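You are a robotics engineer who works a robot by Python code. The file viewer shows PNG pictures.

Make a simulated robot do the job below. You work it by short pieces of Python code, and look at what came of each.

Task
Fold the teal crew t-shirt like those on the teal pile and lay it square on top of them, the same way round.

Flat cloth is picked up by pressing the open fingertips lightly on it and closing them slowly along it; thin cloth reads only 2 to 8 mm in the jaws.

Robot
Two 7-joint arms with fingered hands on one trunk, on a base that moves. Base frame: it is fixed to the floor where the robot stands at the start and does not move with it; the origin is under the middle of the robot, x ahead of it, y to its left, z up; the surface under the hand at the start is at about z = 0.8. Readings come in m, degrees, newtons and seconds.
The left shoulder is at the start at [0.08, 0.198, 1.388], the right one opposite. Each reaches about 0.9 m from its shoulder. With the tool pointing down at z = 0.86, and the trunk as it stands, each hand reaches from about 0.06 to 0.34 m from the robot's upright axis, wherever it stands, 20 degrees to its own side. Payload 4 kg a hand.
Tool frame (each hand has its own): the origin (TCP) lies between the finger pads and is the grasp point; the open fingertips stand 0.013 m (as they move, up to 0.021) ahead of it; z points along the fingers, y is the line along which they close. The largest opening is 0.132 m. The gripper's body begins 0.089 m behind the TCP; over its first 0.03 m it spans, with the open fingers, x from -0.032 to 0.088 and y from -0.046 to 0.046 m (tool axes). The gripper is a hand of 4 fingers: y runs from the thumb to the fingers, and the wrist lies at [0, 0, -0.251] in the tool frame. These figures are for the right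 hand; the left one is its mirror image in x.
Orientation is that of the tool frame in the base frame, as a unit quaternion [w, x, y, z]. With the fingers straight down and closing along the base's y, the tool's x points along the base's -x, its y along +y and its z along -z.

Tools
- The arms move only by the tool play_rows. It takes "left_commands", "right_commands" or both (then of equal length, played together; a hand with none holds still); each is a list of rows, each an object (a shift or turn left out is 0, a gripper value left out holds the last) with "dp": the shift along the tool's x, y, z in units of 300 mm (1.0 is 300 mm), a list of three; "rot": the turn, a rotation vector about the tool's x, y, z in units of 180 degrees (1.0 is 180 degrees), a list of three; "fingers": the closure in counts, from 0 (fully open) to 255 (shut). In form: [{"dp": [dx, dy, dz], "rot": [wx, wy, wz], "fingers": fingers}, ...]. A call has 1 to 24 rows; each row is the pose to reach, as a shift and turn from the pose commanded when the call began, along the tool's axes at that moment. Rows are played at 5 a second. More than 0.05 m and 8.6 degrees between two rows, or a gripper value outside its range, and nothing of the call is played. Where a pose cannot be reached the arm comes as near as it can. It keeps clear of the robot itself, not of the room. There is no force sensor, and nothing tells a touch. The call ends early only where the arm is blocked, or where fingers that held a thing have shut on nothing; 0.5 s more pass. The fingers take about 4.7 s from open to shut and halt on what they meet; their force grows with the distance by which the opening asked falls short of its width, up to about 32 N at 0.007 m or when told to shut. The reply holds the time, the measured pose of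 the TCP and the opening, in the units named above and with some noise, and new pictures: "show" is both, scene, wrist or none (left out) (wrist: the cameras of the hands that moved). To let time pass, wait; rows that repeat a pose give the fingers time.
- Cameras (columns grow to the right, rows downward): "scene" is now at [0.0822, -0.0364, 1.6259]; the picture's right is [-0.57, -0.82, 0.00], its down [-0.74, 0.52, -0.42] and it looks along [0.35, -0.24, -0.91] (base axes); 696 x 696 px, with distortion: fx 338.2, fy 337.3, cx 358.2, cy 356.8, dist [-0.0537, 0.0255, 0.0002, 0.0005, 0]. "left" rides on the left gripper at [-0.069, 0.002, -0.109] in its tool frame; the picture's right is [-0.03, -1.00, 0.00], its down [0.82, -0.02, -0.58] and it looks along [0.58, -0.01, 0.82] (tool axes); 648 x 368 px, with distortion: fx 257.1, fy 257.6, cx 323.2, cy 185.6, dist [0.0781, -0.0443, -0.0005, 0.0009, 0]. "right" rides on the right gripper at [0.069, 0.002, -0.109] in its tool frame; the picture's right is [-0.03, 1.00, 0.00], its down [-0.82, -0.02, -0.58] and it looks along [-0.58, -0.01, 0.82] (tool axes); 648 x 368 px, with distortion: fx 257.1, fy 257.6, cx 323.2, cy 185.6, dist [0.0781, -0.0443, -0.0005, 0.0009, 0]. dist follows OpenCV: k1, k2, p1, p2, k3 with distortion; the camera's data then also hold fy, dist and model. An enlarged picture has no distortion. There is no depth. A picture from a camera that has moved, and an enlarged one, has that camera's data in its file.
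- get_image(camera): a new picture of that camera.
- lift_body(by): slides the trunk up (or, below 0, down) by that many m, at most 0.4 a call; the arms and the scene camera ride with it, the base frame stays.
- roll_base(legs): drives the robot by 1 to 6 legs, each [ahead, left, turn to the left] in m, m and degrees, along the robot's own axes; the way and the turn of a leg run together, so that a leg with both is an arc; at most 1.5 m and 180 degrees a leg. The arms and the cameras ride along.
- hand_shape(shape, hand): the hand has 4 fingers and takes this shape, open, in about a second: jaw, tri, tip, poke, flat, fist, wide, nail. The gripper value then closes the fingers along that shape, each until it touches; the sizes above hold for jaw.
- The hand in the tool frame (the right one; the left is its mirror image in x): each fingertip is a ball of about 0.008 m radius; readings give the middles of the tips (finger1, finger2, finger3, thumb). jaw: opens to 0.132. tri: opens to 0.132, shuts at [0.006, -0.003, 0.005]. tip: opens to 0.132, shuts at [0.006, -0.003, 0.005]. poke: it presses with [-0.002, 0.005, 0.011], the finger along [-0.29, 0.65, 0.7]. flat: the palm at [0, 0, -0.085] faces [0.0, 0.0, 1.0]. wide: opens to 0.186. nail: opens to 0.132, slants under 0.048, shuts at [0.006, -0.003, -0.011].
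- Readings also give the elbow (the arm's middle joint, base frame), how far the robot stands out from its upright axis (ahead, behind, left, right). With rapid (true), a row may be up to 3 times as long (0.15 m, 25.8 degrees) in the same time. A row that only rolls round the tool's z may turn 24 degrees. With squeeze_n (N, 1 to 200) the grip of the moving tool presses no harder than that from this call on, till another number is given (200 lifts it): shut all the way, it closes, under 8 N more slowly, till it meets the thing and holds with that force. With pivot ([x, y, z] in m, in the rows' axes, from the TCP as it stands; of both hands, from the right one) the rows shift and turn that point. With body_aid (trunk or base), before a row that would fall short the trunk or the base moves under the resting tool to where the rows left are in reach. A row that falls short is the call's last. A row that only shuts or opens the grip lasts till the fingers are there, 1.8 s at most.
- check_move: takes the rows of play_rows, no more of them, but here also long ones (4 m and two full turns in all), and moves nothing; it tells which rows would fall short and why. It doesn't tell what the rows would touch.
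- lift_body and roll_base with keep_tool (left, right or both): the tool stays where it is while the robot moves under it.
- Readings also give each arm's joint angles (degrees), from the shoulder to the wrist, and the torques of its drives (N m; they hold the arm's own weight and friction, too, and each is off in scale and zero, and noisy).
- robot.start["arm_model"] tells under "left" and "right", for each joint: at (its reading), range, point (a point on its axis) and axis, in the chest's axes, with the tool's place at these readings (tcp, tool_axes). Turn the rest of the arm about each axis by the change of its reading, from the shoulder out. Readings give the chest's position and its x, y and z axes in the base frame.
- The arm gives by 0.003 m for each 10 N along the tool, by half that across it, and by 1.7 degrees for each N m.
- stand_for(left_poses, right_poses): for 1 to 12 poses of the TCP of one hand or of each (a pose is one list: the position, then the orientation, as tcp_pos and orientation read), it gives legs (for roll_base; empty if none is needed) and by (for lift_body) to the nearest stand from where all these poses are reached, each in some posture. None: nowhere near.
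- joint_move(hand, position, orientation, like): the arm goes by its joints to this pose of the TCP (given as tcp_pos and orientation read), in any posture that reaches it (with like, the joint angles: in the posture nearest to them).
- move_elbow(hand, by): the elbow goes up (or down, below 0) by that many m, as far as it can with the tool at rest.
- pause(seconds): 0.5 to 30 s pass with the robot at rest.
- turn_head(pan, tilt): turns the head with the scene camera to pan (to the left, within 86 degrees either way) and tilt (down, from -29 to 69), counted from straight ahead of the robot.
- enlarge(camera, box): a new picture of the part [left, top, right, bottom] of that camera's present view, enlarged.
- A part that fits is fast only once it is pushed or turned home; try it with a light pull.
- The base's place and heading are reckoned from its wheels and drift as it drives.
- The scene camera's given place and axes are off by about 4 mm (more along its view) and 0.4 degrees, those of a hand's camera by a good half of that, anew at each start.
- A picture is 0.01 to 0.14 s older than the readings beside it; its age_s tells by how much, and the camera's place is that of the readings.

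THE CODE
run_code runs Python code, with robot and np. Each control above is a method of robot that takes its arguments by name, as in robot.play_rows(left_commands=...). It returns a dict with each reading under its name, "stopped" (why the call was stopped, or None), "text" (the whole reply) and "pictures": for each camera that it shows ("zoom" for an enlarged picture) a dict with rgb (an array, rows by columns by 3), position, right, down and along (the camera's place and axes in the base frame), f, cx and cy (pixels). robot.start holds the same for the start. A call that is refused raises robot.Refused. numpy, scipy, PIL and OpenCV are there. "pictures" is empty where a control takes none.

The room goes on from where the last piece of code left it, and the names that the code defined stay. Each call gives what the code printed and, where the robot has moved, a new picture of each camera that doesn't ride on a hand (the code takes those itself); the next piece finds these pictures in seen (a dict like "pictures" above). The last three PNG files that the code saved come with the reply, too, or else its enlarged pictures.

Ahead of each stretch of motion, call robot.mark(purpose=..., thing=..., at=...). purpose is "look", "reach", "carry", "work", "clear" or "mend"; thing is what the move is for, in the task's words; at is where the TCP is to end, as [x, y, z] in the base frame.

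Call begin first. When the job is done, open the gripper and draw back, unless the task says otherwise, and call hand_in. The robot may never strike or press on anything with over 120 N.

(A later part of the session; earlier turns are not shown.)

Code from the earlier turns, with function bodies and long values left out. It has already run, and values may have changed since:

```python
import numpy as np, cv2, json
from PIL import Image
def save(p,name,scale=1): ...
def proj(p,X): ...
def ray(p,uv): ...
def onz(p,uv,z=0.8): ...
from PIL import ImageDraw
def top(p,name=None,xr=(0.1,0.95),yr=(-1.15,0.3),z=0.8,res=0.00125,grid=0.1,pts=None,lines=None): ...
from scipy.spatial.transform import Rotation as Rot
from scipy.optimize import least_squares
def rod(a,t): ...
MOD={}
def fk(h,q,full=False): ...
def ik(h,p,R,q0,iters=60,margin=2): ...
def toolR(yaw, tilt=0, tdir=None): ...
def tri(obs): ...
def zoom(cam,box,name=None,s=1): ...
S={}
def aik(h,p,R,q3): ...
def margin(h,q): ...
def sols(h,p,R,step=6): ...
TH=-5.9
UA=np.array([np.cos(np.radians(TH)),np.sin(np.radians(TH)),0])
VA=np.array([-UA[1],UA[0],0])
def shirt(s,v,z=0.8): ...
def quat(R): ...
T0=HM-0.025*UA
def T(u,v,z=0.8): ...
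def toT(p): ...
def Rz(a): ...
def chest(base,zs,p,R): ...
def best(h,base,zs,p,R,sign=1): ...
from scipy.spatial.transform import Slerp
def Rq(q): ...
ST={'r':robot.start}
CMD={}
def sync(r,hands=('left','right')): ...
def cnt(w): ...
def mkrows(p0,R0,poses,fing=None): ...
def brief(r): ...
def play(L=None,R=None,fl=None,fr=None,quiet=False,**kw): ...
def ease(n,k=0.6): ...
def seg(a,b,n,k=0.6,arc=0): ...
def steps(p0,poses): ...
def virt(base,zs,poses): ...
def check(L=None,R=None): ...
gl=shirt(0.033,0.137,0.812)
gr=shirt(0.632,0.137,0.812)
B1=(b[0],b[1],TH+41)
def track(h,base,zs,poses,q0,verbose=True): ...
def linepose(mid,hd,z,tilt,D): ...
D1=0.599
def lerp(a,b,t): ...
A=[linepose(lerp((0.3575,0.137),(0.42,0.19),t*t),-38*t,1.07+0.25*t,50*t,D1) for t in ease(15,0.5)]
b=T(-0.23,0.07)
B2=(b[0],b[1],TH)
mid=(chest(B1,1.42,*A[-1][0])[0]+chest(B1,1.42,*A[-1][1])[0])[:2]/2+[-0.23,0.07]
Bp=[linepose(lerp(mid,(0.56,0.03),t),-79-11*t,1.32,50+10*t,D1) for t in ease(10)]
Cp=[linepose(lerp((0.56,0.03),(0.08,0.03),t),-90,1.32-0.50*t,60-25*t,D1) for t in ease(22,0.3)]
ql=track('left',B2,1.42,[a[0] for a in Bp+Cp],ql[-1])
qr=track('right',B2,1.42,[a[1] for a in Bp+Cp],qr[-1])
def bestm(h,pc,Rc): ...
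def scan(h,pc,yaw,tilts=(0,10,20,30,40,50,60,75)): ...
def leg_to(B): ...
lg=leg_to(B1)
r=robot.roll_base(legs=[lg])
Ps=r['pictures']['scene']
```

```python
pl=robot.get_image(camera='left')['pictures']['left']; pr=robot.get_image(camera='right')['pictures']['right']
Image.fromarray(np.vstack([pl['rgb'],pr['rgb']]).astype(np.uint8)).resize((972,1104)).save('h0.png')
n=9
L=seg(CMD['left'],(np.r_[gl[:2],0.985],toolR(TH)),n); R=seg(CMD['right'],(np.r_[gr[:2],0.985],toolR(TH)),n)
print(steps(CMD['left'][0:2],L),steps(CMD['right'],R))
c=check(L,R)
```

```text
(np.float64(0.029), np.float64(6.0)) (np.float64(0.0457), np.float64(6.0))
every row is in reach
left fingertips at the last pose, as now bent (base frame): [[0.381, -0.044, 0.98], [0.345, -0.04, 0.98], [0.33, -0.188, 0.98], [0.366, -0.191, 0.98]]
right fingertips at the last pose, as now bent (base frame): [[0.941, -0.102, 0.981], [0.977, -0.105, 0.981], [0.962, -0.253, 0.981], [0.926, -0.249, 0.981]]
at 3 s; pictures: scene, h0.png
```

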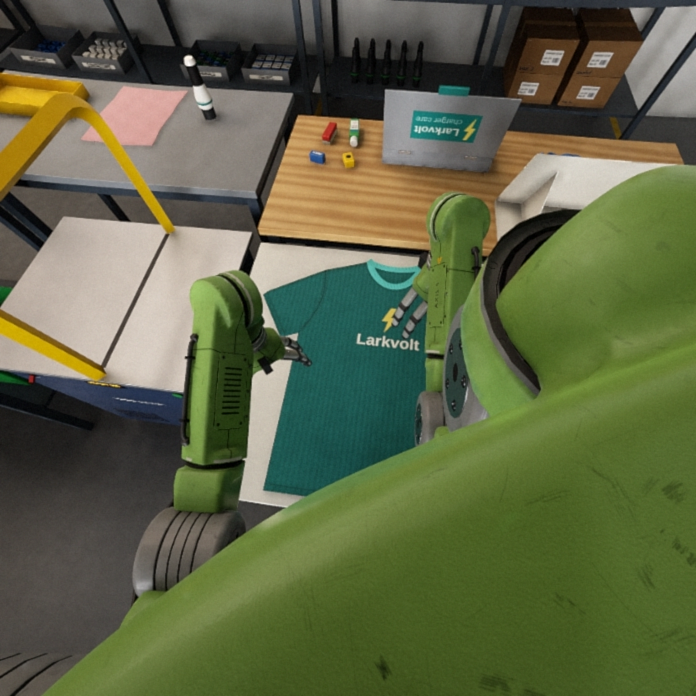

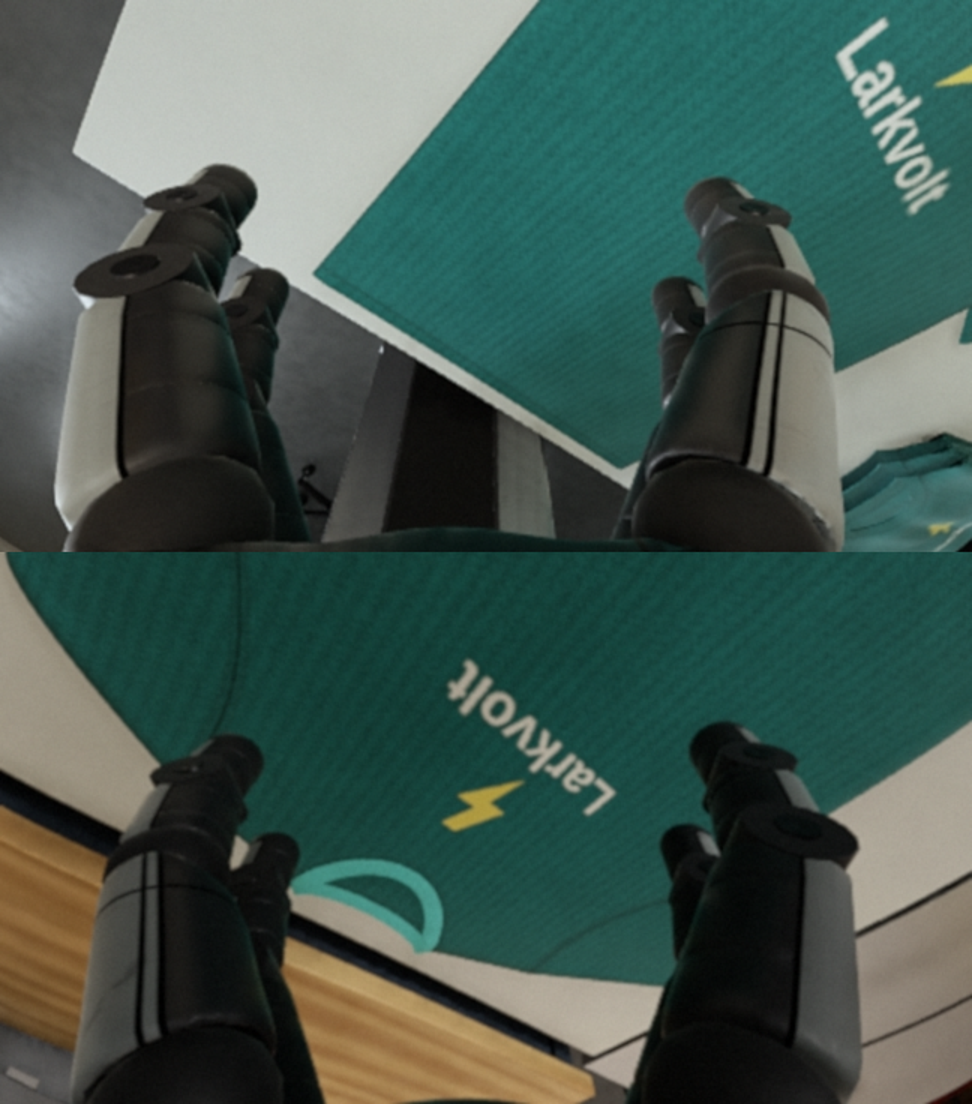

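```python
def ramp(a,b,n): return [int(round(x)) for x in np.linspace(a,b,n+1)[1:]]
f=ramp(0,cnt(0.075),n)
r=play(L,R,f,f)
if not r['stopped']:
    r=robot.lift_body(by=-0.135); sync(r); brief(r)
def hands(name='h.png',s=1.5):
    pl=robot.get_image(camera='left')['pictures']['left']; pr=robot.get_image(camera='right')['pictures']['right']
    Image.fromarray(np.vstack([pl['rgb'],pr['rgb']]).astype(np.uint8)).resize((int(648*s),int(736*s)),Image.LANCZOS).save(name); return pl,pr
pl,pr=hands()
```

```text
t 5.9 stopped None base [0.2063, -0.2404, 36.0] chest z 1.3861 out [0.71, 0.28, 0.41, 0.46]
  left [ 0.3558 -0.1162  0.9847] T [0.056 0.137 0.985] err mm [-1.6 -0.1 -0.3] deg [ 0.3 -0.2  0.1] w 0.0741
     q [-59.9, -67.6, 79.8, 97.9, 124.1, 142.0, -127.3] tau [0.67, -0.01, 10.26, 8.58, 0.06, 0.03, 0.02] elbow [0.08, 0.004, 1.166]
     tips [[-0.0178, 0.0455, 0.005], [0.0181, 0.0451, 0.005], [0.0174, -0.0447, 0.0051], [-0.0181, -0.0454, 0.0054]]
  right [ 0.9515 -0.1765  0.9871] T [0.655 0.138 0.987] err mm [-1.7  1.2  2.1] deg [0.  0.  0.1] w 0.0745
     q [18.5, 41.5, 26.4, 30.7, 138.0, 121.9, 71.0] tau [0.61, 18.99, 19.1, 5.59, 0.04, -0.05, -0.04] elbow [0.656, -0.268, 1.23]
     tips [[0.018, 0.0451, 0.0052], [-0.0179, 0.0451, 0.005], [-0.0182, -0.0446, 0.0049], [0.018, -0.0463, 0.0063]]
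t 8.0 stopped None base [0.2063, -0.2404, 36.0] chest z 1.2559 out [0.71, 0.28, 0.41, 0.46]
  left [ 0.3559 -0.1156  0.85  ] T [0.056 0.137 0.85 ] err mm [0. 0. 0.] deg [0. 0. 0.] w 0.0743
     q [-59.7, -61.7, 72.4, 101.9, 120.0, 147.3, -131.7] tau [0.5, 0.34, 9.97, 8.26, 0.13, 0.0, 0.07] elbow [0.083, 0.002, 1.018]
     tips [[-0.0178, 0.0455, 0.005], [0.0181, 0.0451, 0.005], [0.0174, -0.0447, 0.0051], [-0.0181, -0.0454, 0.0054]]
  right [ 0.9521 -0.1762  0.8521] T [0.656 0.138 0.852] err mm [0. 0. 0.] deg [0. 0. 0.] w 0.075
     q [18.5, 43.3, 20.0, 36.0, 137.2, 123.3, 70.2] tau [0.71, 18.56, 18.85, 5.55, 0.08, -0.07, -0.05] elbow [0.657, -0.268, 1.091]
     tips [[0.018, 0.0451, 0.0052], [-0.0179, 0.0451, 0.005], [-0.0182, -0.0446, 0.0049], [0.0184, -0.0448, 0.0058]]
at 8 s; pictures: scene, h.png
```

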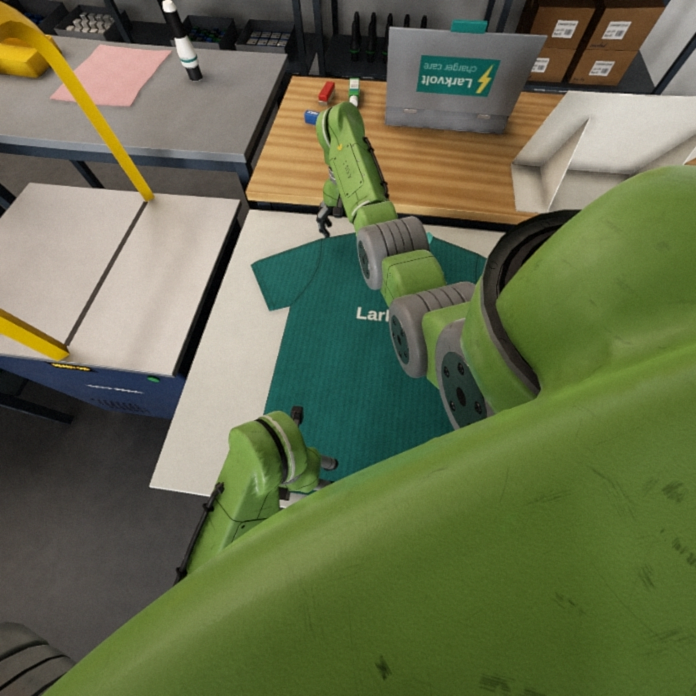

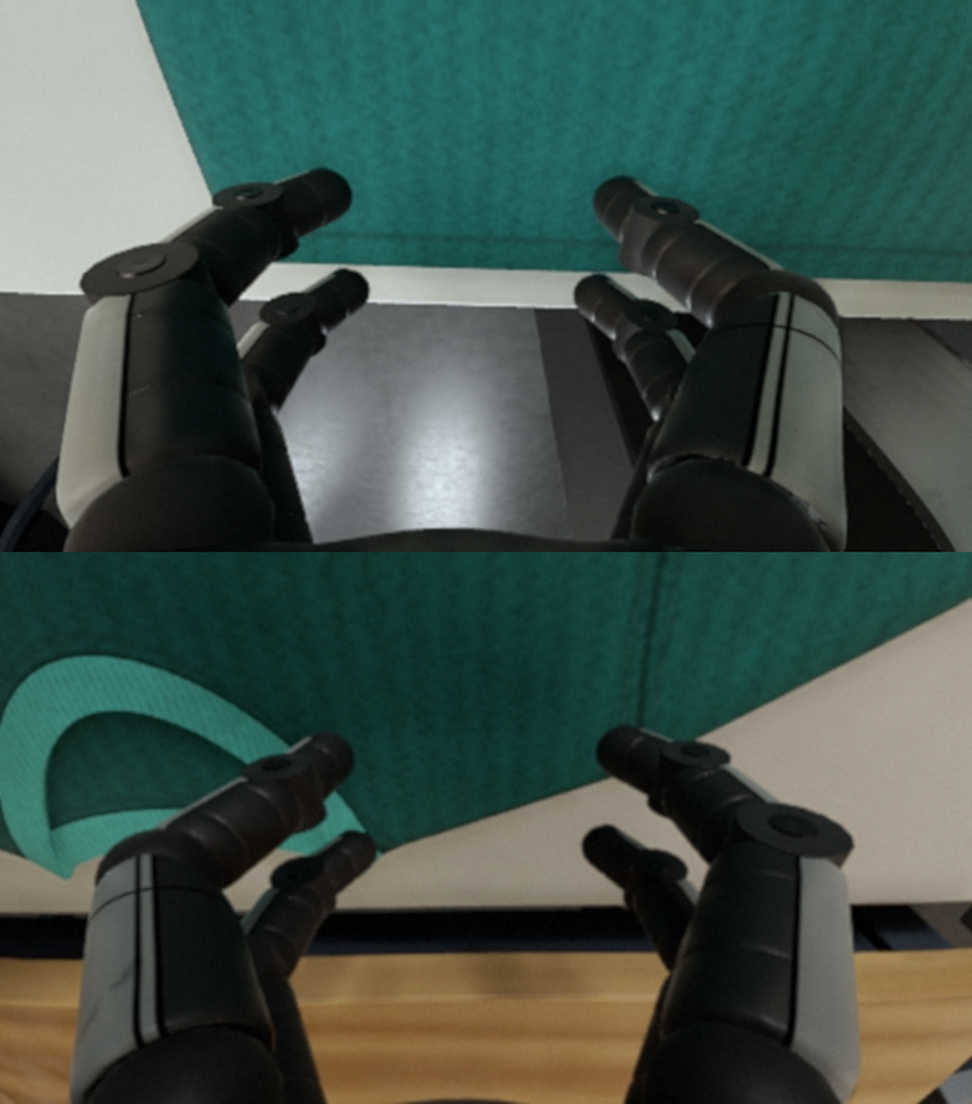

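```python
def topT(p,name=None,ur=(-0.05,0.8),vr=(-1.0,0.45),z=0.802,res=0.00125,grid=0.1,pts=None,lines=None,gain=1.0):
    us=np.arange(ur[1],ur[0],-res); vs=np.arange(vr[1],vr[0],-res)
    V,U=np.meshgrid(vs,us)
    X=T0+U[...,None]*UA+V[...,None]*VA+np.array([0,0,z])
    uv=proj(p,X).astype(np.float32)
    im=cv2.remap(np.array(p['rgb']).astype(np.uint8),uv[...,0],uv[...,1],cv2.INTER_CUBIC)
    if gain!=1: im=np.clip(im*float(gain),0,255).astype(np.uint8)
    I=Image.fromarray(im); D=ImageDraw.Draw(I,'RGBA')
    if grid:
        for x in np.arange(np.ceil(ur[0]/grid)*grid,ur[1],grid):
            r_=(ur[1]-x)/res; D.line([(0,r_),(I.width,r_)],fill=(255,255,0,60)); D.text((2,r_),f'{x:.2f}',fill=(255,60,60,255))
        for y in np.arange(np.ceil(vr[0]/grid)*grid,vr[1],grid):
            c_=(vr[1]-y)/res; D.line([(c_,0),(c_,I.height)],fill=(255,255,0,60)); D.text((c_,2),f'{y:.2f}',fill=(255,60,60,255))
    for q in (pts if pts is not None else []):
        c_=(vr[1]-q[1])/res; r_=(ur[1]-q[0])/res; D.ellipse([c_-4,r_-4,c_+4,r_+4],outline=(255,0,0,255))
    for Ln in (lines if lines is not None else []):
        D.line([((vr[1]-q[1])/res,(ur[1]-q[0])/res) for q in Ln],fill=(255,0,255,220))
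    if name: I.save(name)
    return I
def tipsT(p,R,w):
    return [toT(p+R@np.array([a,b*(w/2+0.008),0.005])) for a in (-0.018,0.018) for b in (-1,1)]
a=topT(pl,None,(-0.04,0.16),(-0.02,0.3),res=0.0004,grid=0.05,pts=tipsT(*CMD['left'],0.045)+[toT(S['hemL'])])
b=topT(pr,None,(0.56,0.8),(-0.02,0.3),res=0.0004,grid=0.05,pts=tipsT(*CMD['right'],0.045)+[toT(S[k]) for k in S],gain=1.4)
Image.fromarray(np.vstack([np.array(b),np.array(a)])).save('t1.png')
```

```text
at 8 s; pictures: t1.png
```

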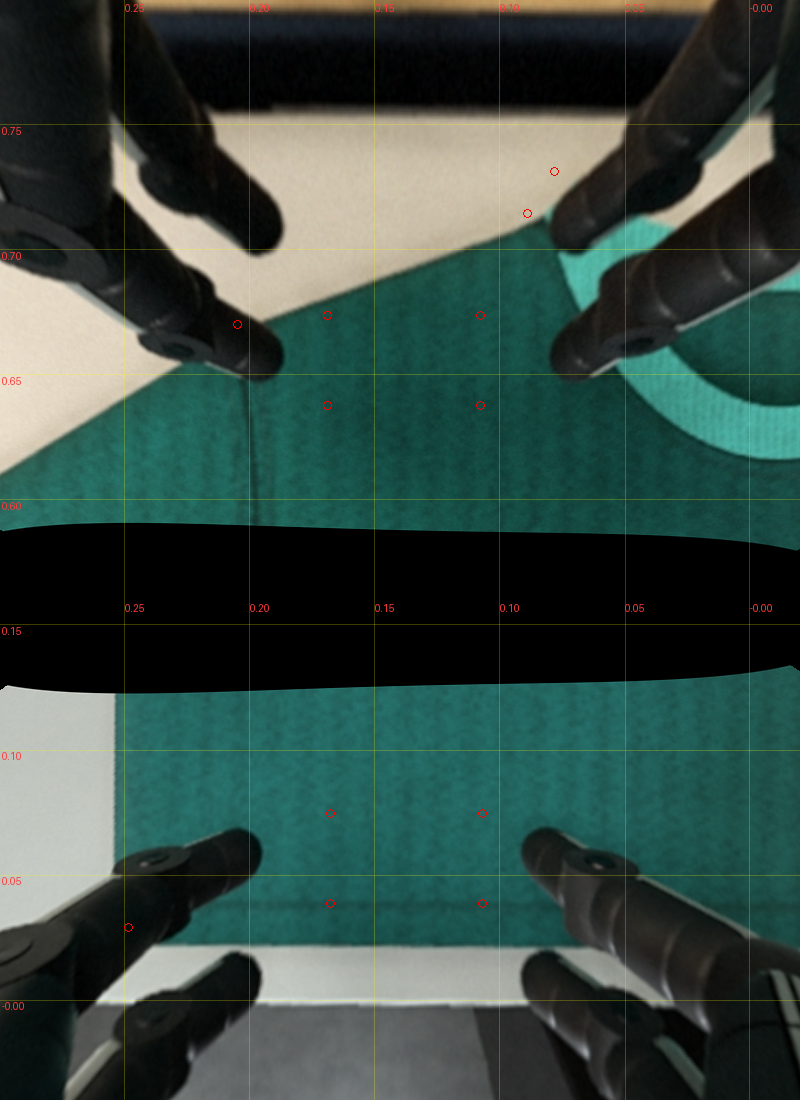

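```python
GL=T(0.056,0.140,0); GR=T(0.656,0.131,0)
Z=lambda z:np.array([0,0,z])
n=6
L=seg(CMD['left'],(GL+Z(0.8185),toolR(TH)),n); R=seg(CMD['right'],(GR+Z(0.8185),toolR(TH)),n)
f=ramp(cnt(0.075),cnt(0.045),n)
r=play(L,R,f,f)
r=play([(GL+Z(0.8145),toolR(TH))],[(GR+Z(0.8145),toolR(TH))])
pl,pr=hands()
```

```text
t 9.7 stopped None base [0.2063, -0.2404, 36.0] chest z 1.256 out [0.7, 0.28, 0.4, 0.46]
  left [ 0.3558 -0.1131  0.8188] T [0.056 0.14  0.819] err mm [ 0.1 -0.2  0.3] deg [-0.2 -0.1  0.2] w 0.0412
     q [-58.5, -57.4, 63.7, 103.2, 125.6, 140.7, -127.5] tau [0.45, -0.28, 9.89, 8.88, 0.02, 0.08, 0.02] elbow [0.077, 0.003, 1.003]
     tips [[-0.0184, 0.0262, 0.0052], [0.0181, 0.0257, 0.0045], [0.0181, -0.0261, 0.0037], [-0.0177, -0.028, 0.0048]]
  right [ 0.9509 -0.1841  0.818 ] T [0.655 0.13  0.818] err mm [-0.7 -0.5 -0.5] deg [0.  0.  0.1] w 0.0429
     q [19.2, 43.3, 15.8, 36.2, 140.8, 117.0, 73.0] tau [0.63, 18.9, 18.77, 5.45, 0.12, -0.08, -0.02] elbow [0.655, -0.272, 1.079]
     tips [[0.0179, 0.0282, 0.0051], [-0.0186, 0.0279, 0.0047], [-0.0179, -0.0277, 0.0048], [0.0184, -0.0303, 0.0051]]
t 10.4 stopped None base [0.2063, -0.2404, 36.0] chest z 1.2561 out [0.7, 0.28, 0.4, 0.46]
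  left [ 0.3557 -0.1131  0.8159] T [0.056 0.14  0.816] err mm [-0.  -0.2  1.4] deg [-0.2 -0.2  0.1] w 0.0456
     q [-58.4, -56.9, 62.9, 103.1, 126.1, 139.9, -127.0] tau [0.77, -0.48, 8.63, 6.82, 0.11, 0.24, 0.03] elbow [0.077, 0.003, 1.001]
     tips [[-0.018, 0.0307, 0.0049], [0.0177, 0.0298, 0.0054], [0.0185, -0.0296, 0.005], [-0.0178, -0.0303, 0.0044]]
  right [ 0.9512 -0.1837  0.8161] T [0.656 0.131 0.816] err mm [-0.4 -0.1  1.6] deg [0.  0.  0.1] w 0.0448
     q [19.2, 44.0, 14.8, 35.7, 141.3, 116.0, 73.7] tau [0.32, 16.6, 15.82, 4.47, 0.14, -0.11, -0.04] elbow [0.656, -0.272, 1.08]
     tips [[0.0184, 0.0299, 0.0054], [-0.0182, 0.0304, 0.0051], [-0.0178, -0.0305, 0.0054], [0.0177, -0.0303, 0.0045]]
at 10 s; pictures: scene, h.png
```

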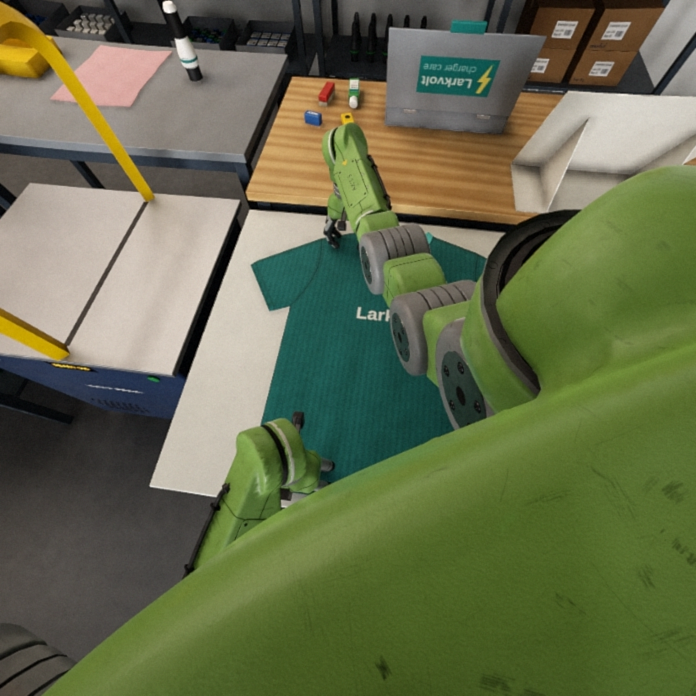

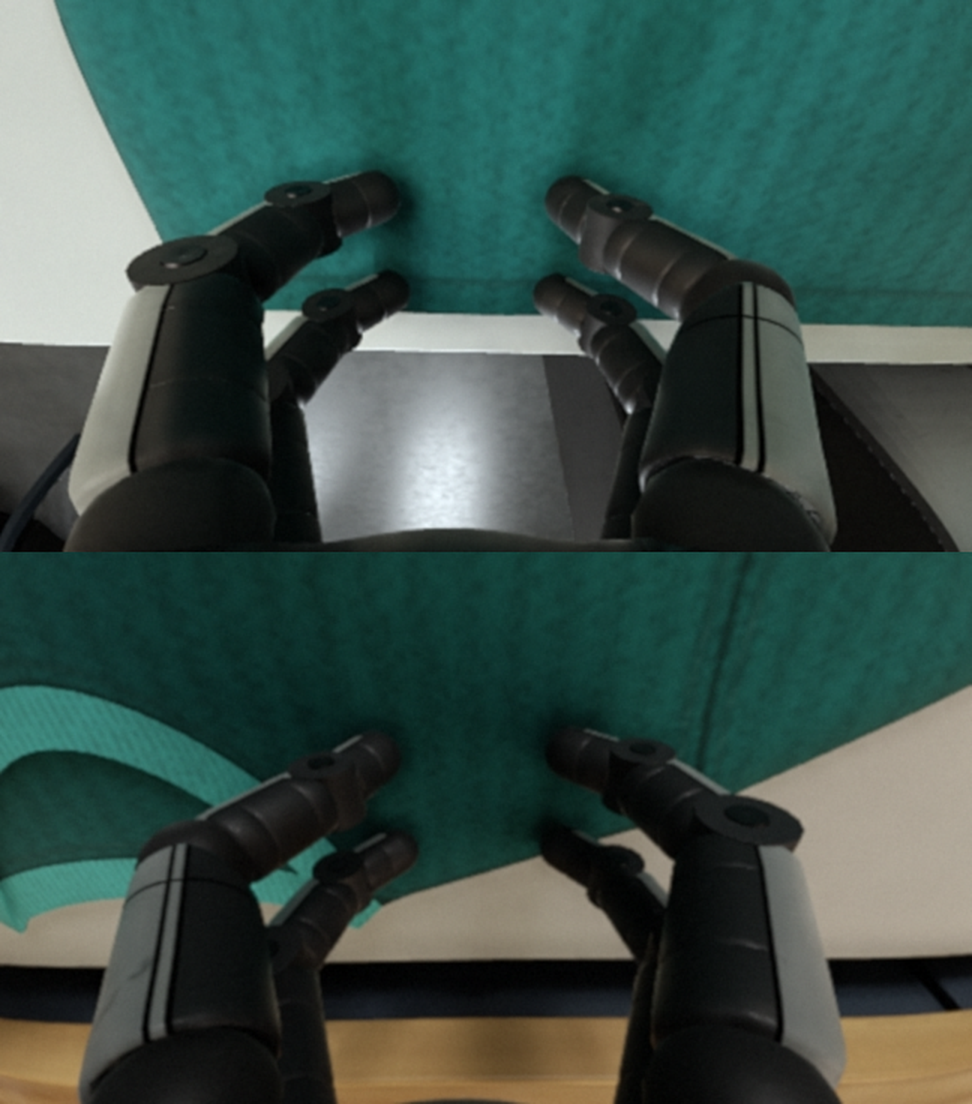

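```python
robot.mark(purpose='work',thing='teal crew t-shirt: pinch the left fold line',at=[float(x) for x in GR+Z(0.8145)])
n=9
f=ramp(cnt(0.045),255,n)+[255]
r=play([CMD['left']]*(n+1),[CMD['right']]*(n+1),f,f)
pl,pr=hands()
```

```text
t 14.3 stopped None base [0.2063, -0.2404, 36.0] chest z 1.256 out [0.7, 0.28, 0.4, 0.45]
  left [ 0.355  -0.1134  0.8149] T [0.055 0.139 0.815] err mm [-0.7 -0.5  0.4] deg [-0.3  0.4  0.2] w 0.0104
     q [-58.3, -56.9, 63.2, 102.7, 126.1, 140.4, -127.3] tau [0.58, 0.03, 9.7, 8.3, 0.08, 0.11, 0.02] elbow [0.077, 0.002, 1.001]
     tips [[-0.0178, 0.0054, 0.0018], [0.0181, 0.0069, 0.0035], [0.0183, -0.0081, 0.0031], [-0.0189, -0.0092, 0.0029]]
  right [ 0.9514 -0.1839  0.8149] T [0.656 0.131 0.815] err mm [-0.2 -0.3  0.4] deg [0.  0.  0.1] w 0.0106
     q [19.2, 44.0, 14.8, 35.7, 141.3, 116.0, 73.7] tau [0.55, 17.33, 17.36, 5.07, 0.11, -0.09, -0.06] elbow [0.656, -0.272, 1.079]
     tips [[0.0178, 0.0067, 0.0017], [-0.0183, 0.0081, 0.0031], [-0.0177, -0.0078, 0.0026], [0.0175, -0.0103, 0.0027]]
at 14 s; pictures: scene, h.png
```

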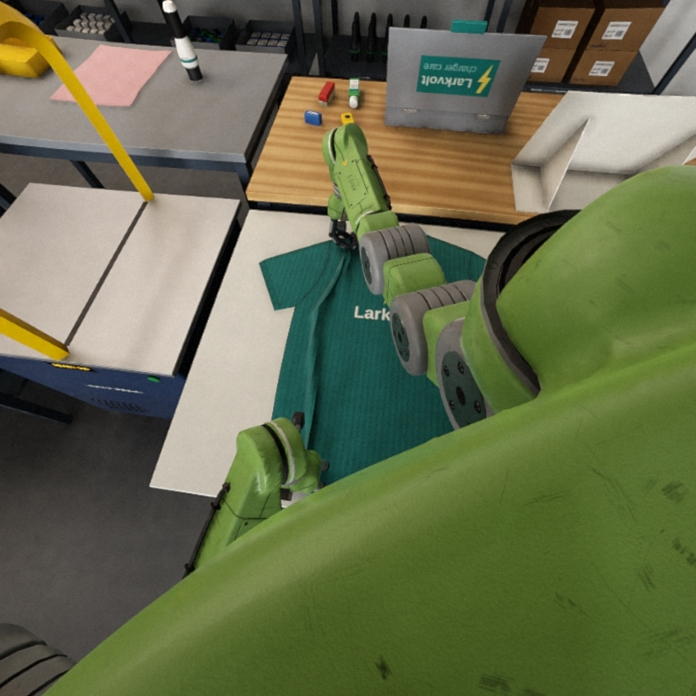

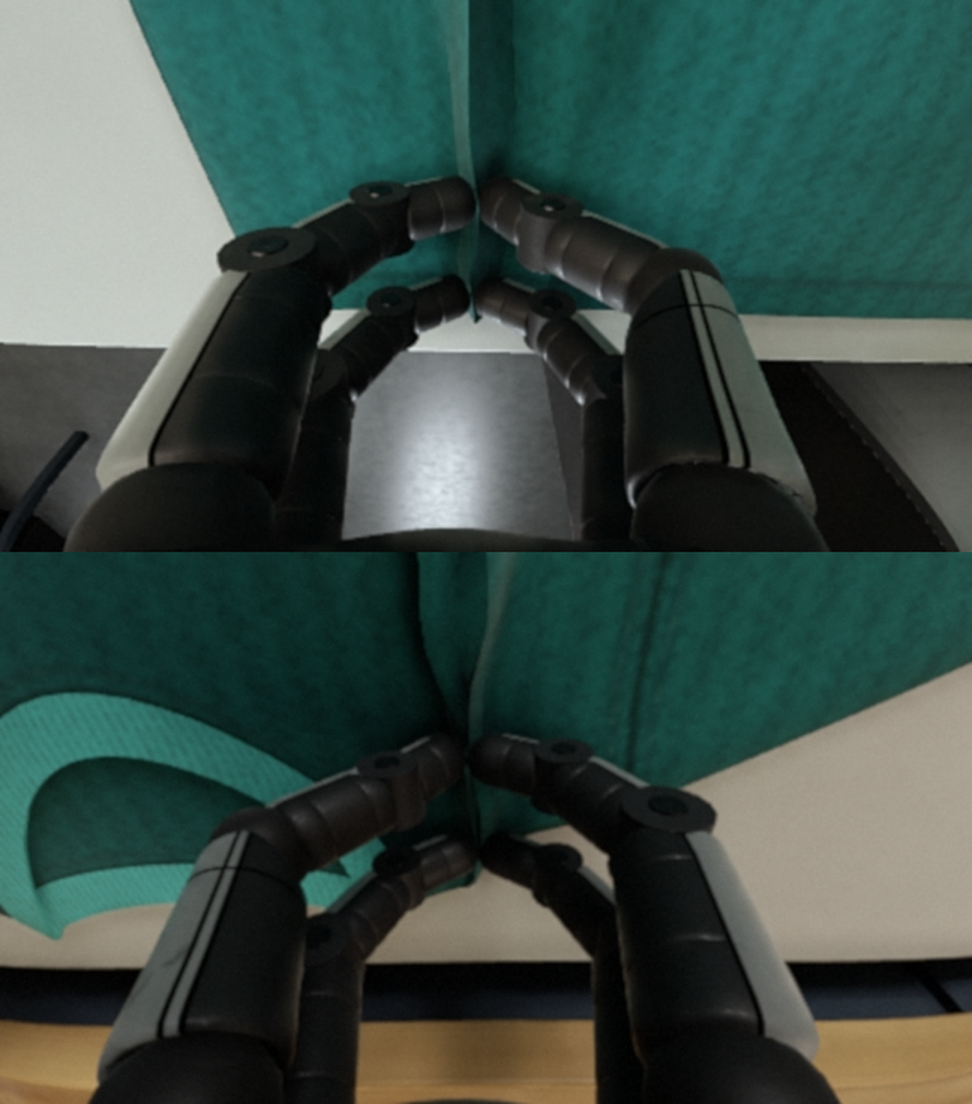

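```python
robot.mark(purpose='work',thing='teal crew t-shirt: lift by the fold line to turn it face down',at=[float(x) for x in GR+Z(0.985)])
r=robot.lift_body(by=0.06); sync(r); brief(r)
pl,pr=hands()
```

```text
t 15.6 stopped None base [0.2063, -0.2404, 36.0] chest z 1.3125 out [0.7, 0.28, 0.4, 0.45]
  left [ 0.3558 -0.1135  0.8742] T [0.056 0.139 0.874] err mm [0. 0. 0.] deg [0. 0. 0.] w 0.0104
     q [-58.3, -57.4, 64.2, 102.5, 125.8, 140.8, -127.6] tau [0.31, -0.39, 10.14, 8.89, -0.08, 0.22, 0.0] elbow [0.078, 0.002, 1.06]
     tips [[-0.0178, 0.0054, 0.0018], [0.0181, 0.0069, 0.0035], [0.0183, -0.0081, 0.0031], [-0.0189, -0.0092, 0.0029]]
  right [ 0.9516 -0.1838  0.8733] T [0.656 0.131 0.873] err mm [0. 0. 0.] deg [0. 0. 0.] w 0.0106
     q [19.2, 43.4, 16.2, 35.2, 141.2, 116.4, 73.4] tau [0.66, 18.24, 19.8, 6.01, -0.12, -0.01, -0.07] elbow [0.655, -0.272, 1.137]
     tips [[0.0183, 0.0054, 0.0019], [-0.0183, 0.0081, 0.0031], [-0.0177, -0.0078, 0.0026], [0.0175, -0.0103, 0.0027]]
at 16 s; pictures: scene, h.png
```

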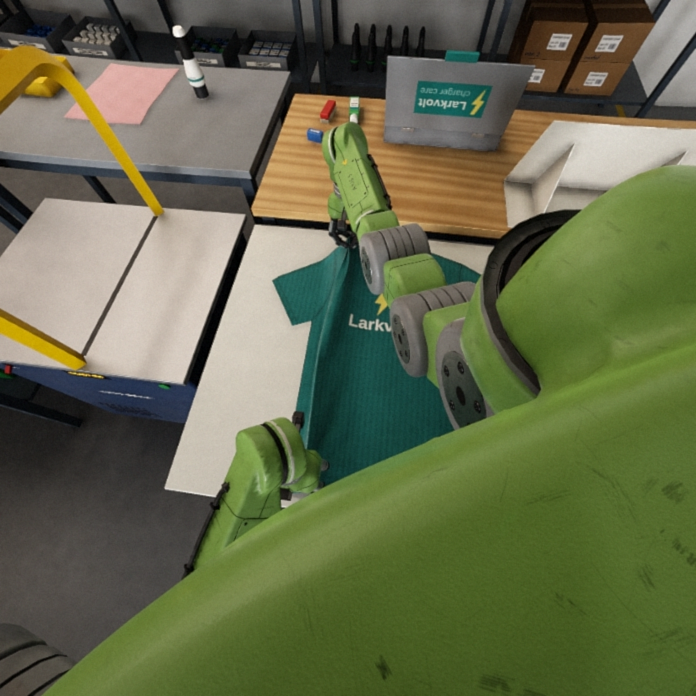

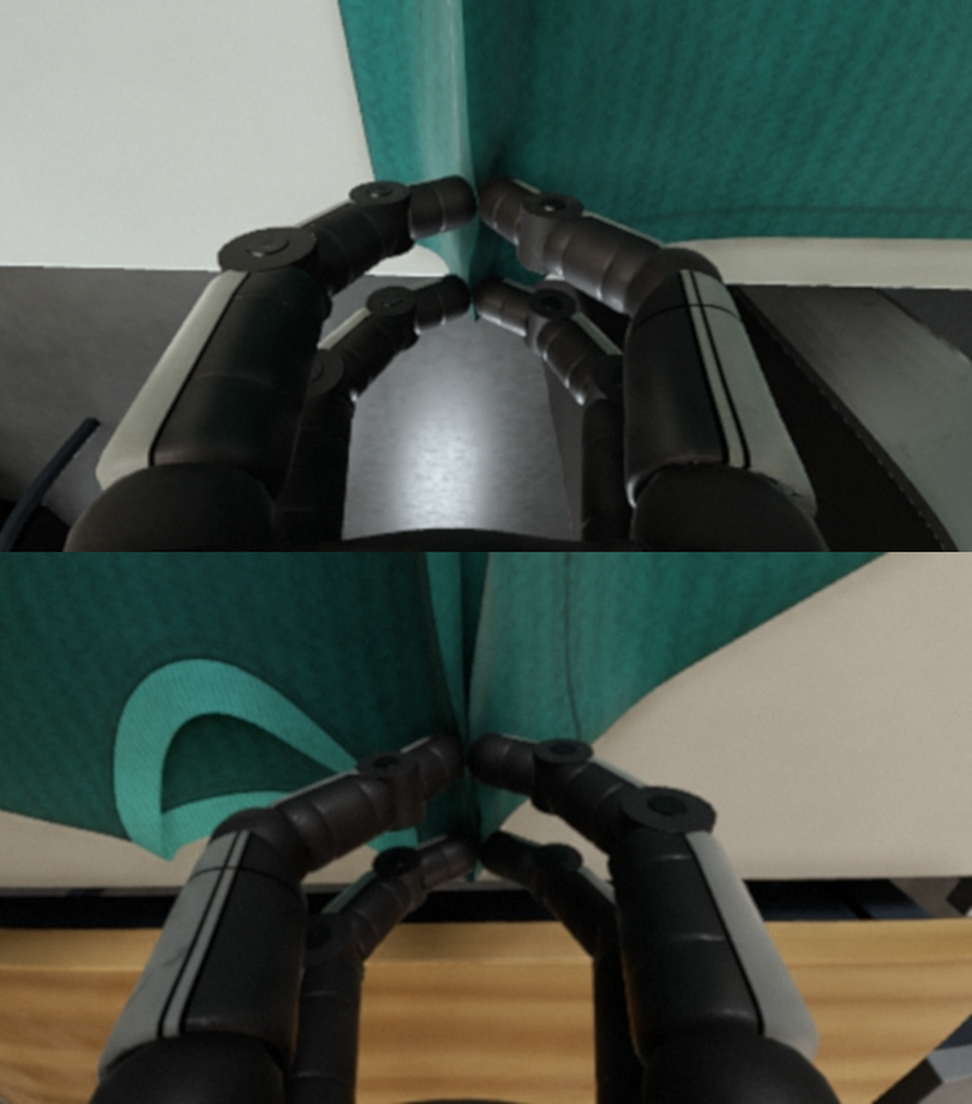

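```python
r=robot.lift_body(by=0.112); sync(r); brief(r); print(r['trunk travel left (down, up)'])
from scipy.interpolate import PchipInterpolator
def base_now(): return tuple(ST['r']['robot x, y, heading']),ST['r']['chest position'][2]
B,zs=base_now()
def fromrob(B,pc,Rc): 
    Rb=Rz(B[2]); return (Rb@np.array([pc[0],pc[1],0])+np.array([B[0],B[1],pc[2]]),Rb@Rc)
l0,Rl0=chest(B,0,*CMD['left']); r0,Rr0=chest(B,0,*CMD['right'])
D1=np.linalg.norm((r0-l0)[:2]); hd0=np.degrees(np.arctan2(*(r0-l0)[[1,0]])); print(l0,r0,D1,hd0)
K=np.array([[l0[0],l0[1],l0[2],hd0,0,0],
 [0.265,0.03,1.02,-52,7,3],[0.345,0.055,1.08,-62,22,8],[0.425,0.09,1.18,-71,42,15],[0.485,0.12,1.27,-78,54,24],[0.51,0.135,1.315,-81,58,30]])
sp=PchipInterpolator([0,0.2,0.42,0.67,0.89,1],K)
def two(B,k,D):
    x,y,z,hd,tl,tr=k; a=np.array([np.cos(np.radians(hd)),np.sin(np.radians(hd)),0])
    return fromrob(B,np.array([x,y,z]),toolR(hd,tl,hd+90)),fromrob(B,np.array([x,y,z])+a*D,toolR(hd,tr,hd+90))
PP=[two(B,sp(t),D1) for t in ease(18,0.6)]
L=[p[0] for p in PP]; R=[p[1] for p in PP]
print(steps(CMD['left'],L),steps(CMD['right'],R))
def prof(h,B,zs,poses): return [int(bestm(h,*chest(B,zs,*p))[0]) for p in poses]
print(prof('left',B,zs,L)); print(prof('right',B,zs,R)); print(toT(L[-1][0]),toT(R[-1][0]))
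c=check(L,R)
```

```text
t 17.8 stopped None base [0.2063, -0.2404, 36.0] chest z 1.4248 out [0.7, 0.28, 0.4, 0.45]
  left [ 0.3561 -0.1133  0.9856] T [0.056 0.14  0.986] err mm [0. 0. 0.] deg [0. 0. 0.] w 0.0104
     q [-58.3, -57.7, 64.4, 102.2, 126.2, 140.2, -127.1] tau [-0.03, -0.4, 10.12, 8.95, -0.08, 0.24, 0.07] elbow [0.078, 0.002, 1.173]
     tips [[-0.0178, 0.0054, 0.0018], [0.0181, 0.0069, 0.0035], [0.0183, -0.0081, 0.0031], [-0.0189, -0.0092, 0.0029]]
  right [ 0.9519 -0.1835  0.9845] T [0.656 0.131 0.984] err mm [0. 0. 0.] deg [0. 0. 0.] w 0.0106
     q [19.2, 43.3, 16.9, 34.2, 141.5, 115.7, 73.8] tau [0.76, 18.56, 19.97, 6.02, -0.13, -0.03, -0.07] elbow [0.655, -0.272, 1.251]
     tips [[0.0183, 0.0054, 0.0019], [-0.0183, 0.0081, 0.0031], [-0.0177, -0.0078, 0.0026], [0.0175, -0.0103, 0.0027]]
[-0.835, 0.005]
[0.1959 0.0148 0.9856] [ 0.6366 -0.3922  0.9845] 0.5999213948510252 -42.719879889076175
(np.float64(0.0392), np.float64(6.66)) (np.float64(0.03), np.float64(3.54))
[13, 12, 12, 11, 9, 8, 6, 2, 4, 10, 12, 18, 20, 23, 25, 28, 28, 28]
[23, 22, 22, 22, 22, 23, 24, 26, 26, 24, 24, 23, 21, 21, 20, 20, 18, 17]
[0.2099 0.4389 1.315 ] [0.6755 0.0606 1.315 ]
left hand would fall short: row 12, 13, 14, 15, 16, 17, 18 (row 12: joint 2, 3, 7 at its end (1 is at the shoulder); short by 0.037 m and 5.0 degrees; another posture of the arm reaches the last pose; with body_aid the robot looks for a place from which the rows are in reach)
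left fingertips at the last pose, as now bent (base frame): [[0.555, 0.158, 1.321], [0.53, 0.185, 1.321], [0.525, 0.179, 1.309], [0.55, 0.153, 1.308]]
right fingertips at the last pose, as now bent (base frame): [[0.953, -0.24, 1.317], [0.981, -0.263, 1.318], [0.971, -0.273, 1.31], [0.944, -0.249, 1.308]]
at 18 s; pictures: scene
```

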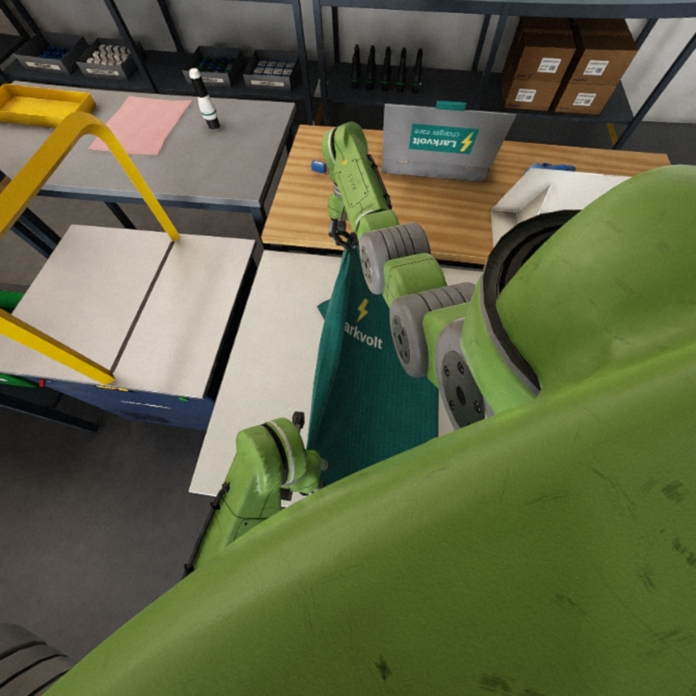

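```python
def opt(h,pc,xdir,zdes,q0,wx=1.0,wz=0.3,m=12,wq=0.1,Rprev=None,wp=0.0):
    """joint solution reaching pc (chest frame), tool x as near to xdir and tool z as near to zdes as limits allow"""
    rg=MOD[h]['rng']; q0=np.array(q0,float)
    def res(q):
        p,R=fk(h,q)
        e=[(p-pc)*300,wx*(R[:,0]-xdir),wz*(R[:,2]-zdes),0.12*np.maximum(0,rg[:,0]+m-q),0.12*np.maximum(0,q-rg[:,1]+m),wq*np.radians(q-q0)]
        if Rprev is not None: e.append(wp*(R-Rprev).ravel())
        return np.concatenate(e)
    s=least_squares(res,q0,method='lm',x_scale=10,max_nfev=600); q=s.x; p,R=fk(h,q)
    return q,R,np.linalg.norm(p-pc)
def optpath(h,B,zs,poses,q0,verbose=3,**kw):
    q=np.array(q0,float); out=[]; Q=[]; Rp=None
    for i,(p,R) in enumerate(poses):
        pc,Rc=chest(B,zs,p,R)
        q,Ro,e=opt(h,pc,Rc[:,0],Rc[:,2],q,Rprev=Rp,**kw); Rp=Ro
        Rw=Rz(B[2])@Ro; out.append((p,Rw)); Q.append(q)
        if verbose and (i%verbose==0 or i==len(poses)-1):
            zt=np.array([Rw[:,2]@UA,Rw[:,2]@VA,Rw[:,2][2]])
            print(' ',h[0],i,toT(p).round(2),q.round(0),'m',round(margin(h,q)),'e',round(e,4),'xlag',round(np.degrees(np.arccos(np.clip(Ro[:,0]@Rc[:,0],-1,1)))),'xz',round(Rw[2,0],2),'toolz',zt.round(2))
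    return out,Q
q0l=ST['r']['left_joint angles']; q0r=ST['r']['right_joint angles']
Lo,Ql=optpath('left',B,zs,L,q0l,m=10)
Ro,Qr=optpath('right',B,zs,R,q0r,m=12)
b=T(-0.2,0.13); B2=(b[0],b[1],TH)
mid=(chest(B,zs,*L[-1])[0]+chest(B,zs,*R[-1])[0])[:2]/2+[-0.2,0.13]; print(mid)
Bp=[linepose(lerp(mid,(0.57,0.01),t),-81-9*t,1.315,35,D1) for t in ease(8)]
Cp=[linepose(lerp((0.57,0.01),(0.05,0.01),t),-90,1.315-0.49*t,35-20*t,D1) for t in ease(22,0.3)]
L2,Ql2=optpath('left',B2,zs,[a[0] for a in Bp+Cp],Ql[-1],m=10)
R2,Qr2=optpath('right',B2,zs,[a[1] for a in Bp+Cp],Qr[-1],m=12)
```

```text
l 0 [0.06 0.15 0.99] [ -56.  -56.   65.  101.  124.  142. -134.] m 10 e 0.0 xlag 0 xz -0.0 toolz [ 0.    0.01 -1.  ]
  l 3 [0.09 0.19 1.01] [ -50.  -56.   74.   94.  115.  146. -151.] m 10 e 0.0 xlag 0 xz -0.0 toolz [ 0.02  0.1  -1.  ]
  l 6 [0.13 0.25 1.06] [ -51.  -56.   81.   90.  101.  142. -162.] m 10 e 0.0 xlag 1 xz -0.01 toolz [ 0.12  0.37 -0.92]
  l 9 [0.16 0.32 1.14] [ -54.  -56.   77.   98.   90.  123. -162.] m 10 e 0.0 xlag 1 xz -0.02 toolz [ 0.33  0.68 -0.66]
  l 12 [0.19 0.38 1.22] [ -45.  -56.   75.  106.   96.   99. -162.] m 10 e 0.0 xlag 1 xz -0.02 toolz [ 0.49  0.77 -0.41]
  l 15 [0.21 0.42 1.29] [ -35.  -56.   76.  108.  107.   78. -162.] m 10 e 0.0 xlag 2 xz -0.02 toolz [ 0.58  0.79 -0.21]
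  l 17 [0.21 0.44 1.32] [ -30.  -56.   77.  108.  112.   70. -162.] m 10 e 0.0 xlag 2 xz -0.02 toolz [ 0.61  0.78 -0.14]
  r 0 [0.66 0.13 0.99] [ 20.  46.  14.  33. 143. 114.  76.] m 21 e 0.0 xlag 0 xz -0.0 toolz [ 0.    0.01 -1.  ]
  r 3 [0.68 0.1  1.01] [ 24.  49.  14.  31. 144. 115.  78.] m 20 e 0.0 xlag 0 xz -0.0 toolz [ 0.01  0.04 -1.  ]
  r 6 [0.7  0.07 1.06] [ 28.  48.  20.  34. 143. 122.  80.] m 21 e 0.0 xlag 0 xz 0.0 toolz [ 0.03  0.1  -0.99]
  r 9 [0.7  0.06 1.14] [ 31.  44.  31.  39. 139. 135.  79.] m 25 e 0.0 xlag 0 xz 0.0 toolz [ 0.09  0.19 -0.98]
  r 12 [0.69 0.06 1.22] [ 33.  40.  43.  43. 136. 147.  79.] m 17 e 0.0 xlag 0 xz 0.0 toolz [ 0.17  0.27 -0.95]
  r 15 [0.68 0.06 1.29] [ 34.  36.  53.  46. 137. 152.  83.] m 12 e 0.0 xlag 0 xz -0.0 toolz [ 0.27  0.35 -0.9 ]
  r 17 [0.68 0.06 1.32] [ 35.  34.  58.  47. 139. 152.  86.] m 12 e 0.0 xlag 0 xz -0.0 toolz [ 0.31  0.39 -0.87]
[ 0.3569 -0.0313]
  l 0 [0.33 0.27 1.32] [ -27.  -56.   83.  100.  116.   69. -162.] m 10 e 0.0 xlag 4 xz -0.04 toolz [ 0.97  0.18 -0.16]
  l 3 [0.44 0.29 1.32] [ -13.  -38.   85.   75.  134.   48. -162.] m 10 e 0.0 xlag 4 xz -0.03 toolz [ 0.99  0.14 -0.07]
  l 6 [0.55 0.31 1.32] [  -6.  -14.   85.   42.  145.   33. -162.] m 10 e 0.0 xlag 6 xz -0.03 toolz [ 0.99  0.1  -0.05]
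  l 9 [0.53 0.31 1.28] [  -6.  -21.   85.   45.  146.   31. -162.] m 10 e 0.0 xlag 6 xz -0.03 toolz [ 0.99  0.09 -0.07]
  l 12 [0.47 0.31 1.22] [  -7.  -39.   85.   60.  146.   32. -162.] m 10 e 0.0 xlag 5 xz -0.02 toolz [ 0.98  0.09 -0.15]
  l 15 [0.39 0.31 1.15] [  -9.  -56.   84.   73.  144.   37. -162.] m 10 e 0.0 xlag 6 xz -0.01 toolz [ 0.95  0.09 -0.31]
  l 18 [0.31 0.31 1.07] [ -11.  -56.   57.   97.  143.   41. -162.] m 10 e 0.0 xlag 5 xz 0.0 toolz [ 0.91  0.09 -0.4 ]
  l 21 [0.23 0.31 0.99] [ -14.  -56.   37.  110.  142.   46. -162.] m 10 e 0.0 xlag 4 xz 0.02 toolz [ 0.83  0.07 -0.55]
  l 24 [0.15 0.31 0.92] [ -18.  -56.   25.  115.  143.   51. -162.] m 10 e 0.0 xlag 3 xz 0.03 toolz [ 0.7   0.06 -0.71]
  l 27 [0.09 0.31 0.86] [ -22.  -56.   18.  114.  146.   55. -162.] m 10 e 0.0 xlag 2 xz 0.03 toolz [ 0.55  0.04 -0.83]
  l 29 [0.05 0.31 0.82] [ -24.  -56.   17.  111.  149.   57. -162.] m 10 e 0.0 xlag 2 xz 0.02 toolz [ 0.46  0.03 -0.89]
  r 0 [ 0.42 -0.32  1.32] [ 35.  35.  54.  51. 144. 147.  92.] m 17 e 0.0 xlag 0 xz -0.0 toolz [ 0.53  0.08 -0.84]
  r 3 [ 0.49 -0.31  1.32] [ 29.  45.  40.  49. 151. 131. 109.] m 13 e 0.0 xlag 0 xz -0.0 toolz [ 0.57  0.04 -0.82]
  r 6 [ 0.56 -0.29  1.32] [ 23.  64.  19.  44. 152. 119. 121.] m 12 e 0.0 xlag 1 xz -0.01 toolz [ 0.55 -0.   -0.84]
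  r 9 [ 0.53 -0.29  1.28] [ 23.  56.  18.  56. 149. 125. 119.] m 15 e 0.0 xlag 0 xz 0.0 toolz [ 0.54  0.   -0.84]
  r 12 [ 0.47 -0.29  1.22] [ 26.  37.  26.  71. 144. 134. 111.] m 20 e 0.0 xlag 0 xz 0.0 toolz [ 0.51  0.   -0.86]
  r 15 [ 0.39 -0.29  1.15] [ 30.  19.  30.  84. 141. 139. 105.] m 23 e 0.0 xlag 0 xz 0.0 toolz [ 0.47  0.   -0.89]
  r 18 [ 0.31 -0.29  1.07] [ 34.   4.  30.  94. 142. 137. 100.] m 22 e 0.0 xlag 0 xz 0.0 toolz [ 0.41  0.   -0.91]
  r 21 [ 0.23 -0.29  0.99] [ 40.  -8.  26. 102. 147. 130.  98.] m 17 e 0.0 xlag 0 xz 0.0 toolz [ 0.35  0.   -0.94]
  r 24 [ 0.15 -0.29  0.92] [ 48. -16.  20. 105. 152. 120.  94.] m 12 e 0.0 xlag 0 xz 0.0 toolz [ 0.29  0.   -0.96]
  r 27 [ 0.09 -0.29  0.86] [ 55. -17.  11. 105. 152. 113.  89.] m 12 e 0.0 xlag 0 xz 0.0 toolz [ 0.19  0.   -0.98]
  r 29 [ 0.05 -0.29  0.82] [ 59. -17.   5. 104. 152. 108.  87.] m 12 e 0.0 xlag 0 xz 0.0 toolz [ 0.14  0.   -0.99]
at 18 s; pictures: none, as the robot has not moved
```

```python
print(steps(CMD['left'],Lo),steps(CMD['right'],Ro))
c=check(Lo,Ro)
i1=[1,3,5,7,9,11,14,17]; i2=[1,4,7,10,13,15,17,19,21,23,25,26,27,28,29]
c=check([Lo[i] for i in i1]+virt(B2,zs,[L2[i] for i in i2]) ,[Ro[i] for i in i1]+virt(B2,zs,[R2[i] for i in i2]))
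```

```text
(np.float64(0.0392), np.float64(10.21)) (np.float64(0.03), np.float64(3.49))
every row is in reach
left fingertips at the last pose, as now bent (base frame): [[0.553, 0.157, 1.323], [0.528, 0.183, 1.323], [0.527, 0.181, 1.308], [0.554, 0.156, 1.308]]
right fingertips at the last pose, as now bent (base frame): [[0.953, -0.24, 1.317], [0.981, -0.263, 1.318], [0.971, -0.273, 1.31], [0.944, -0.249, 1.308]]
every row is in reach
left fingertips at the last pose, as now bent (base frame): [[0.324, 0.045, 0.827], [0.303, 0.075, 0.827], [0.292, 0.067, 0.82], [0.314, 0.037, 0.819]]
right fingertips at the last pose, as now bent (base frame): [[0.653, -0.412, 0.824], [0.676, -0.44, 0.824], [0.663, -0.449, 0.821], [0.641, -0.421, 0.821]]
at 18 s; pictures: scene
```

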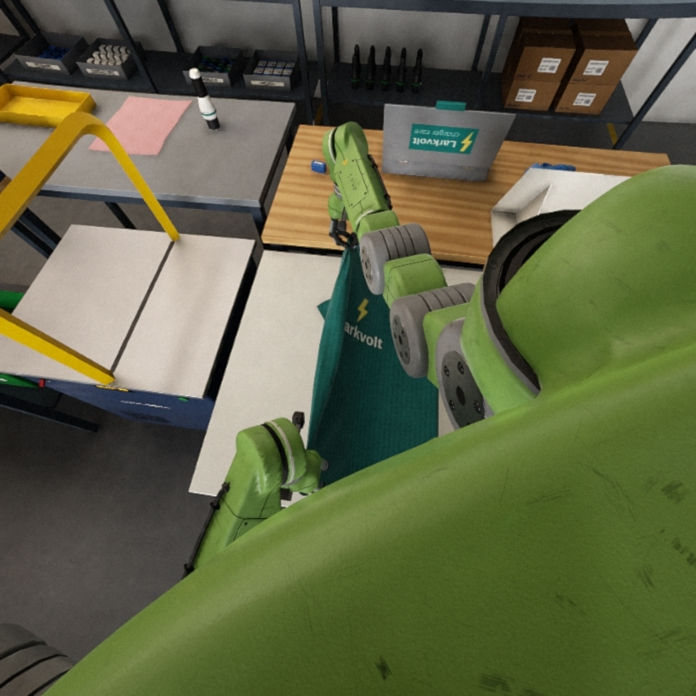

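```python
def resample(p0,poses,n):
    P=[p0]+list(poses); x=np.linspace(0,1,len(P)); t=np.linspace(0,1,n+1)[1:]
    pp=PchipInterpolator(x,np.array([p[0] for p in P]))(t); RR=Slerp(x,Rot.from_matrix([p[1] for p in P]))(t).as_matrix()
    return list(zip(pp,RR))
L=resample(CMD['left'],Lo,24); R=resample(CMD['right'],Ro,24)
L=[(p+Z(0.015*(i+1)/24),Rm) for i,(p,Rm) in enumerate(L)]; R=[(p+Z(0.015*(i+1)/24),Rm) for i,(p,Rm) in enumerate(R)]
print(steps(CMD['left'],L),steps(CMD['right'],R))
c=check(L,R)
if c['text'].startswith('every'):
    robot.mark(purpose='work',thing='teal crew t-shirt: lift by the fold line to turn it face down',at=[float(x) for x in R[-1][0]])
    r=play(L,R)
    pl,pr=hands()
```

```text
(np.float64(0.0298), np.float64(7.66)) (np.float64(0.0233), np.float64(2.62))
every row is in reach
left fingertips at the last pose, as now bent (base frame): [[0.553, 0.157, 1.338], [0.528, 0.183, 1.338], [0.527, 0.181, 1.323], [0.554, 0.156, 1.323]]
right fingertips at the last pose, as now bent (base frame): [[0.953, -0.24, 1.332], [0.98, -0.263, 1.333], [0.971, -0.273, 1.325], [0.944, -0.249, 1.323]]
t 24.4 stopped None base [0.2063, -0.2404, 36.0] chest z 1.4243 out [0.63, 0.28, 0.34, 0.53]
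  left [0.5382 0.1679 1.3314] T [0.209 0.438 1.331] err mm [-1.3 -0.7  1.4] deg [-0.   0.  -0.1] w 0.0103
     q [-30.7, -52.6, 74.4, 112.2, 112.2, 75.0, -167.7] tau [1.05, 1.51, 11.58, 8.75, -0.95, -0.88, 0.02] elbow [0.12, -0.034, 1.18]
     tips [[-0.0171, 0.0061, 0.0031], [0.0179, 0.008, 0.0024], [0.0183, -0.0069, 0.0024], [-0.0189, -0.0092, 0.0029]]
  right [ 0.962  -0.2564  1.3309] T [0.674 0.06  1.331] err mm [-1.8 -0.8  0.9] deg [-0.1  0.2 -0. ] w 0.0104
     q [35.0, 34.6, 62.1, 42.9, 136.2, 155.3, 83.6] tau [1.16, 17.07, 17.36, 4.9, 0.24, -0.12, 0.0] elbow [0.646, -0.3481, 1.342]
     tips [[0.0178, 0.0051, 0.0022], [-0.0183, 0.0081, 0.0031], [-0.0177, -0.0078, 0.0026], [0.0175, -0.0103, 0.0027]]
at 24 s; pictures: scene, h.png
```

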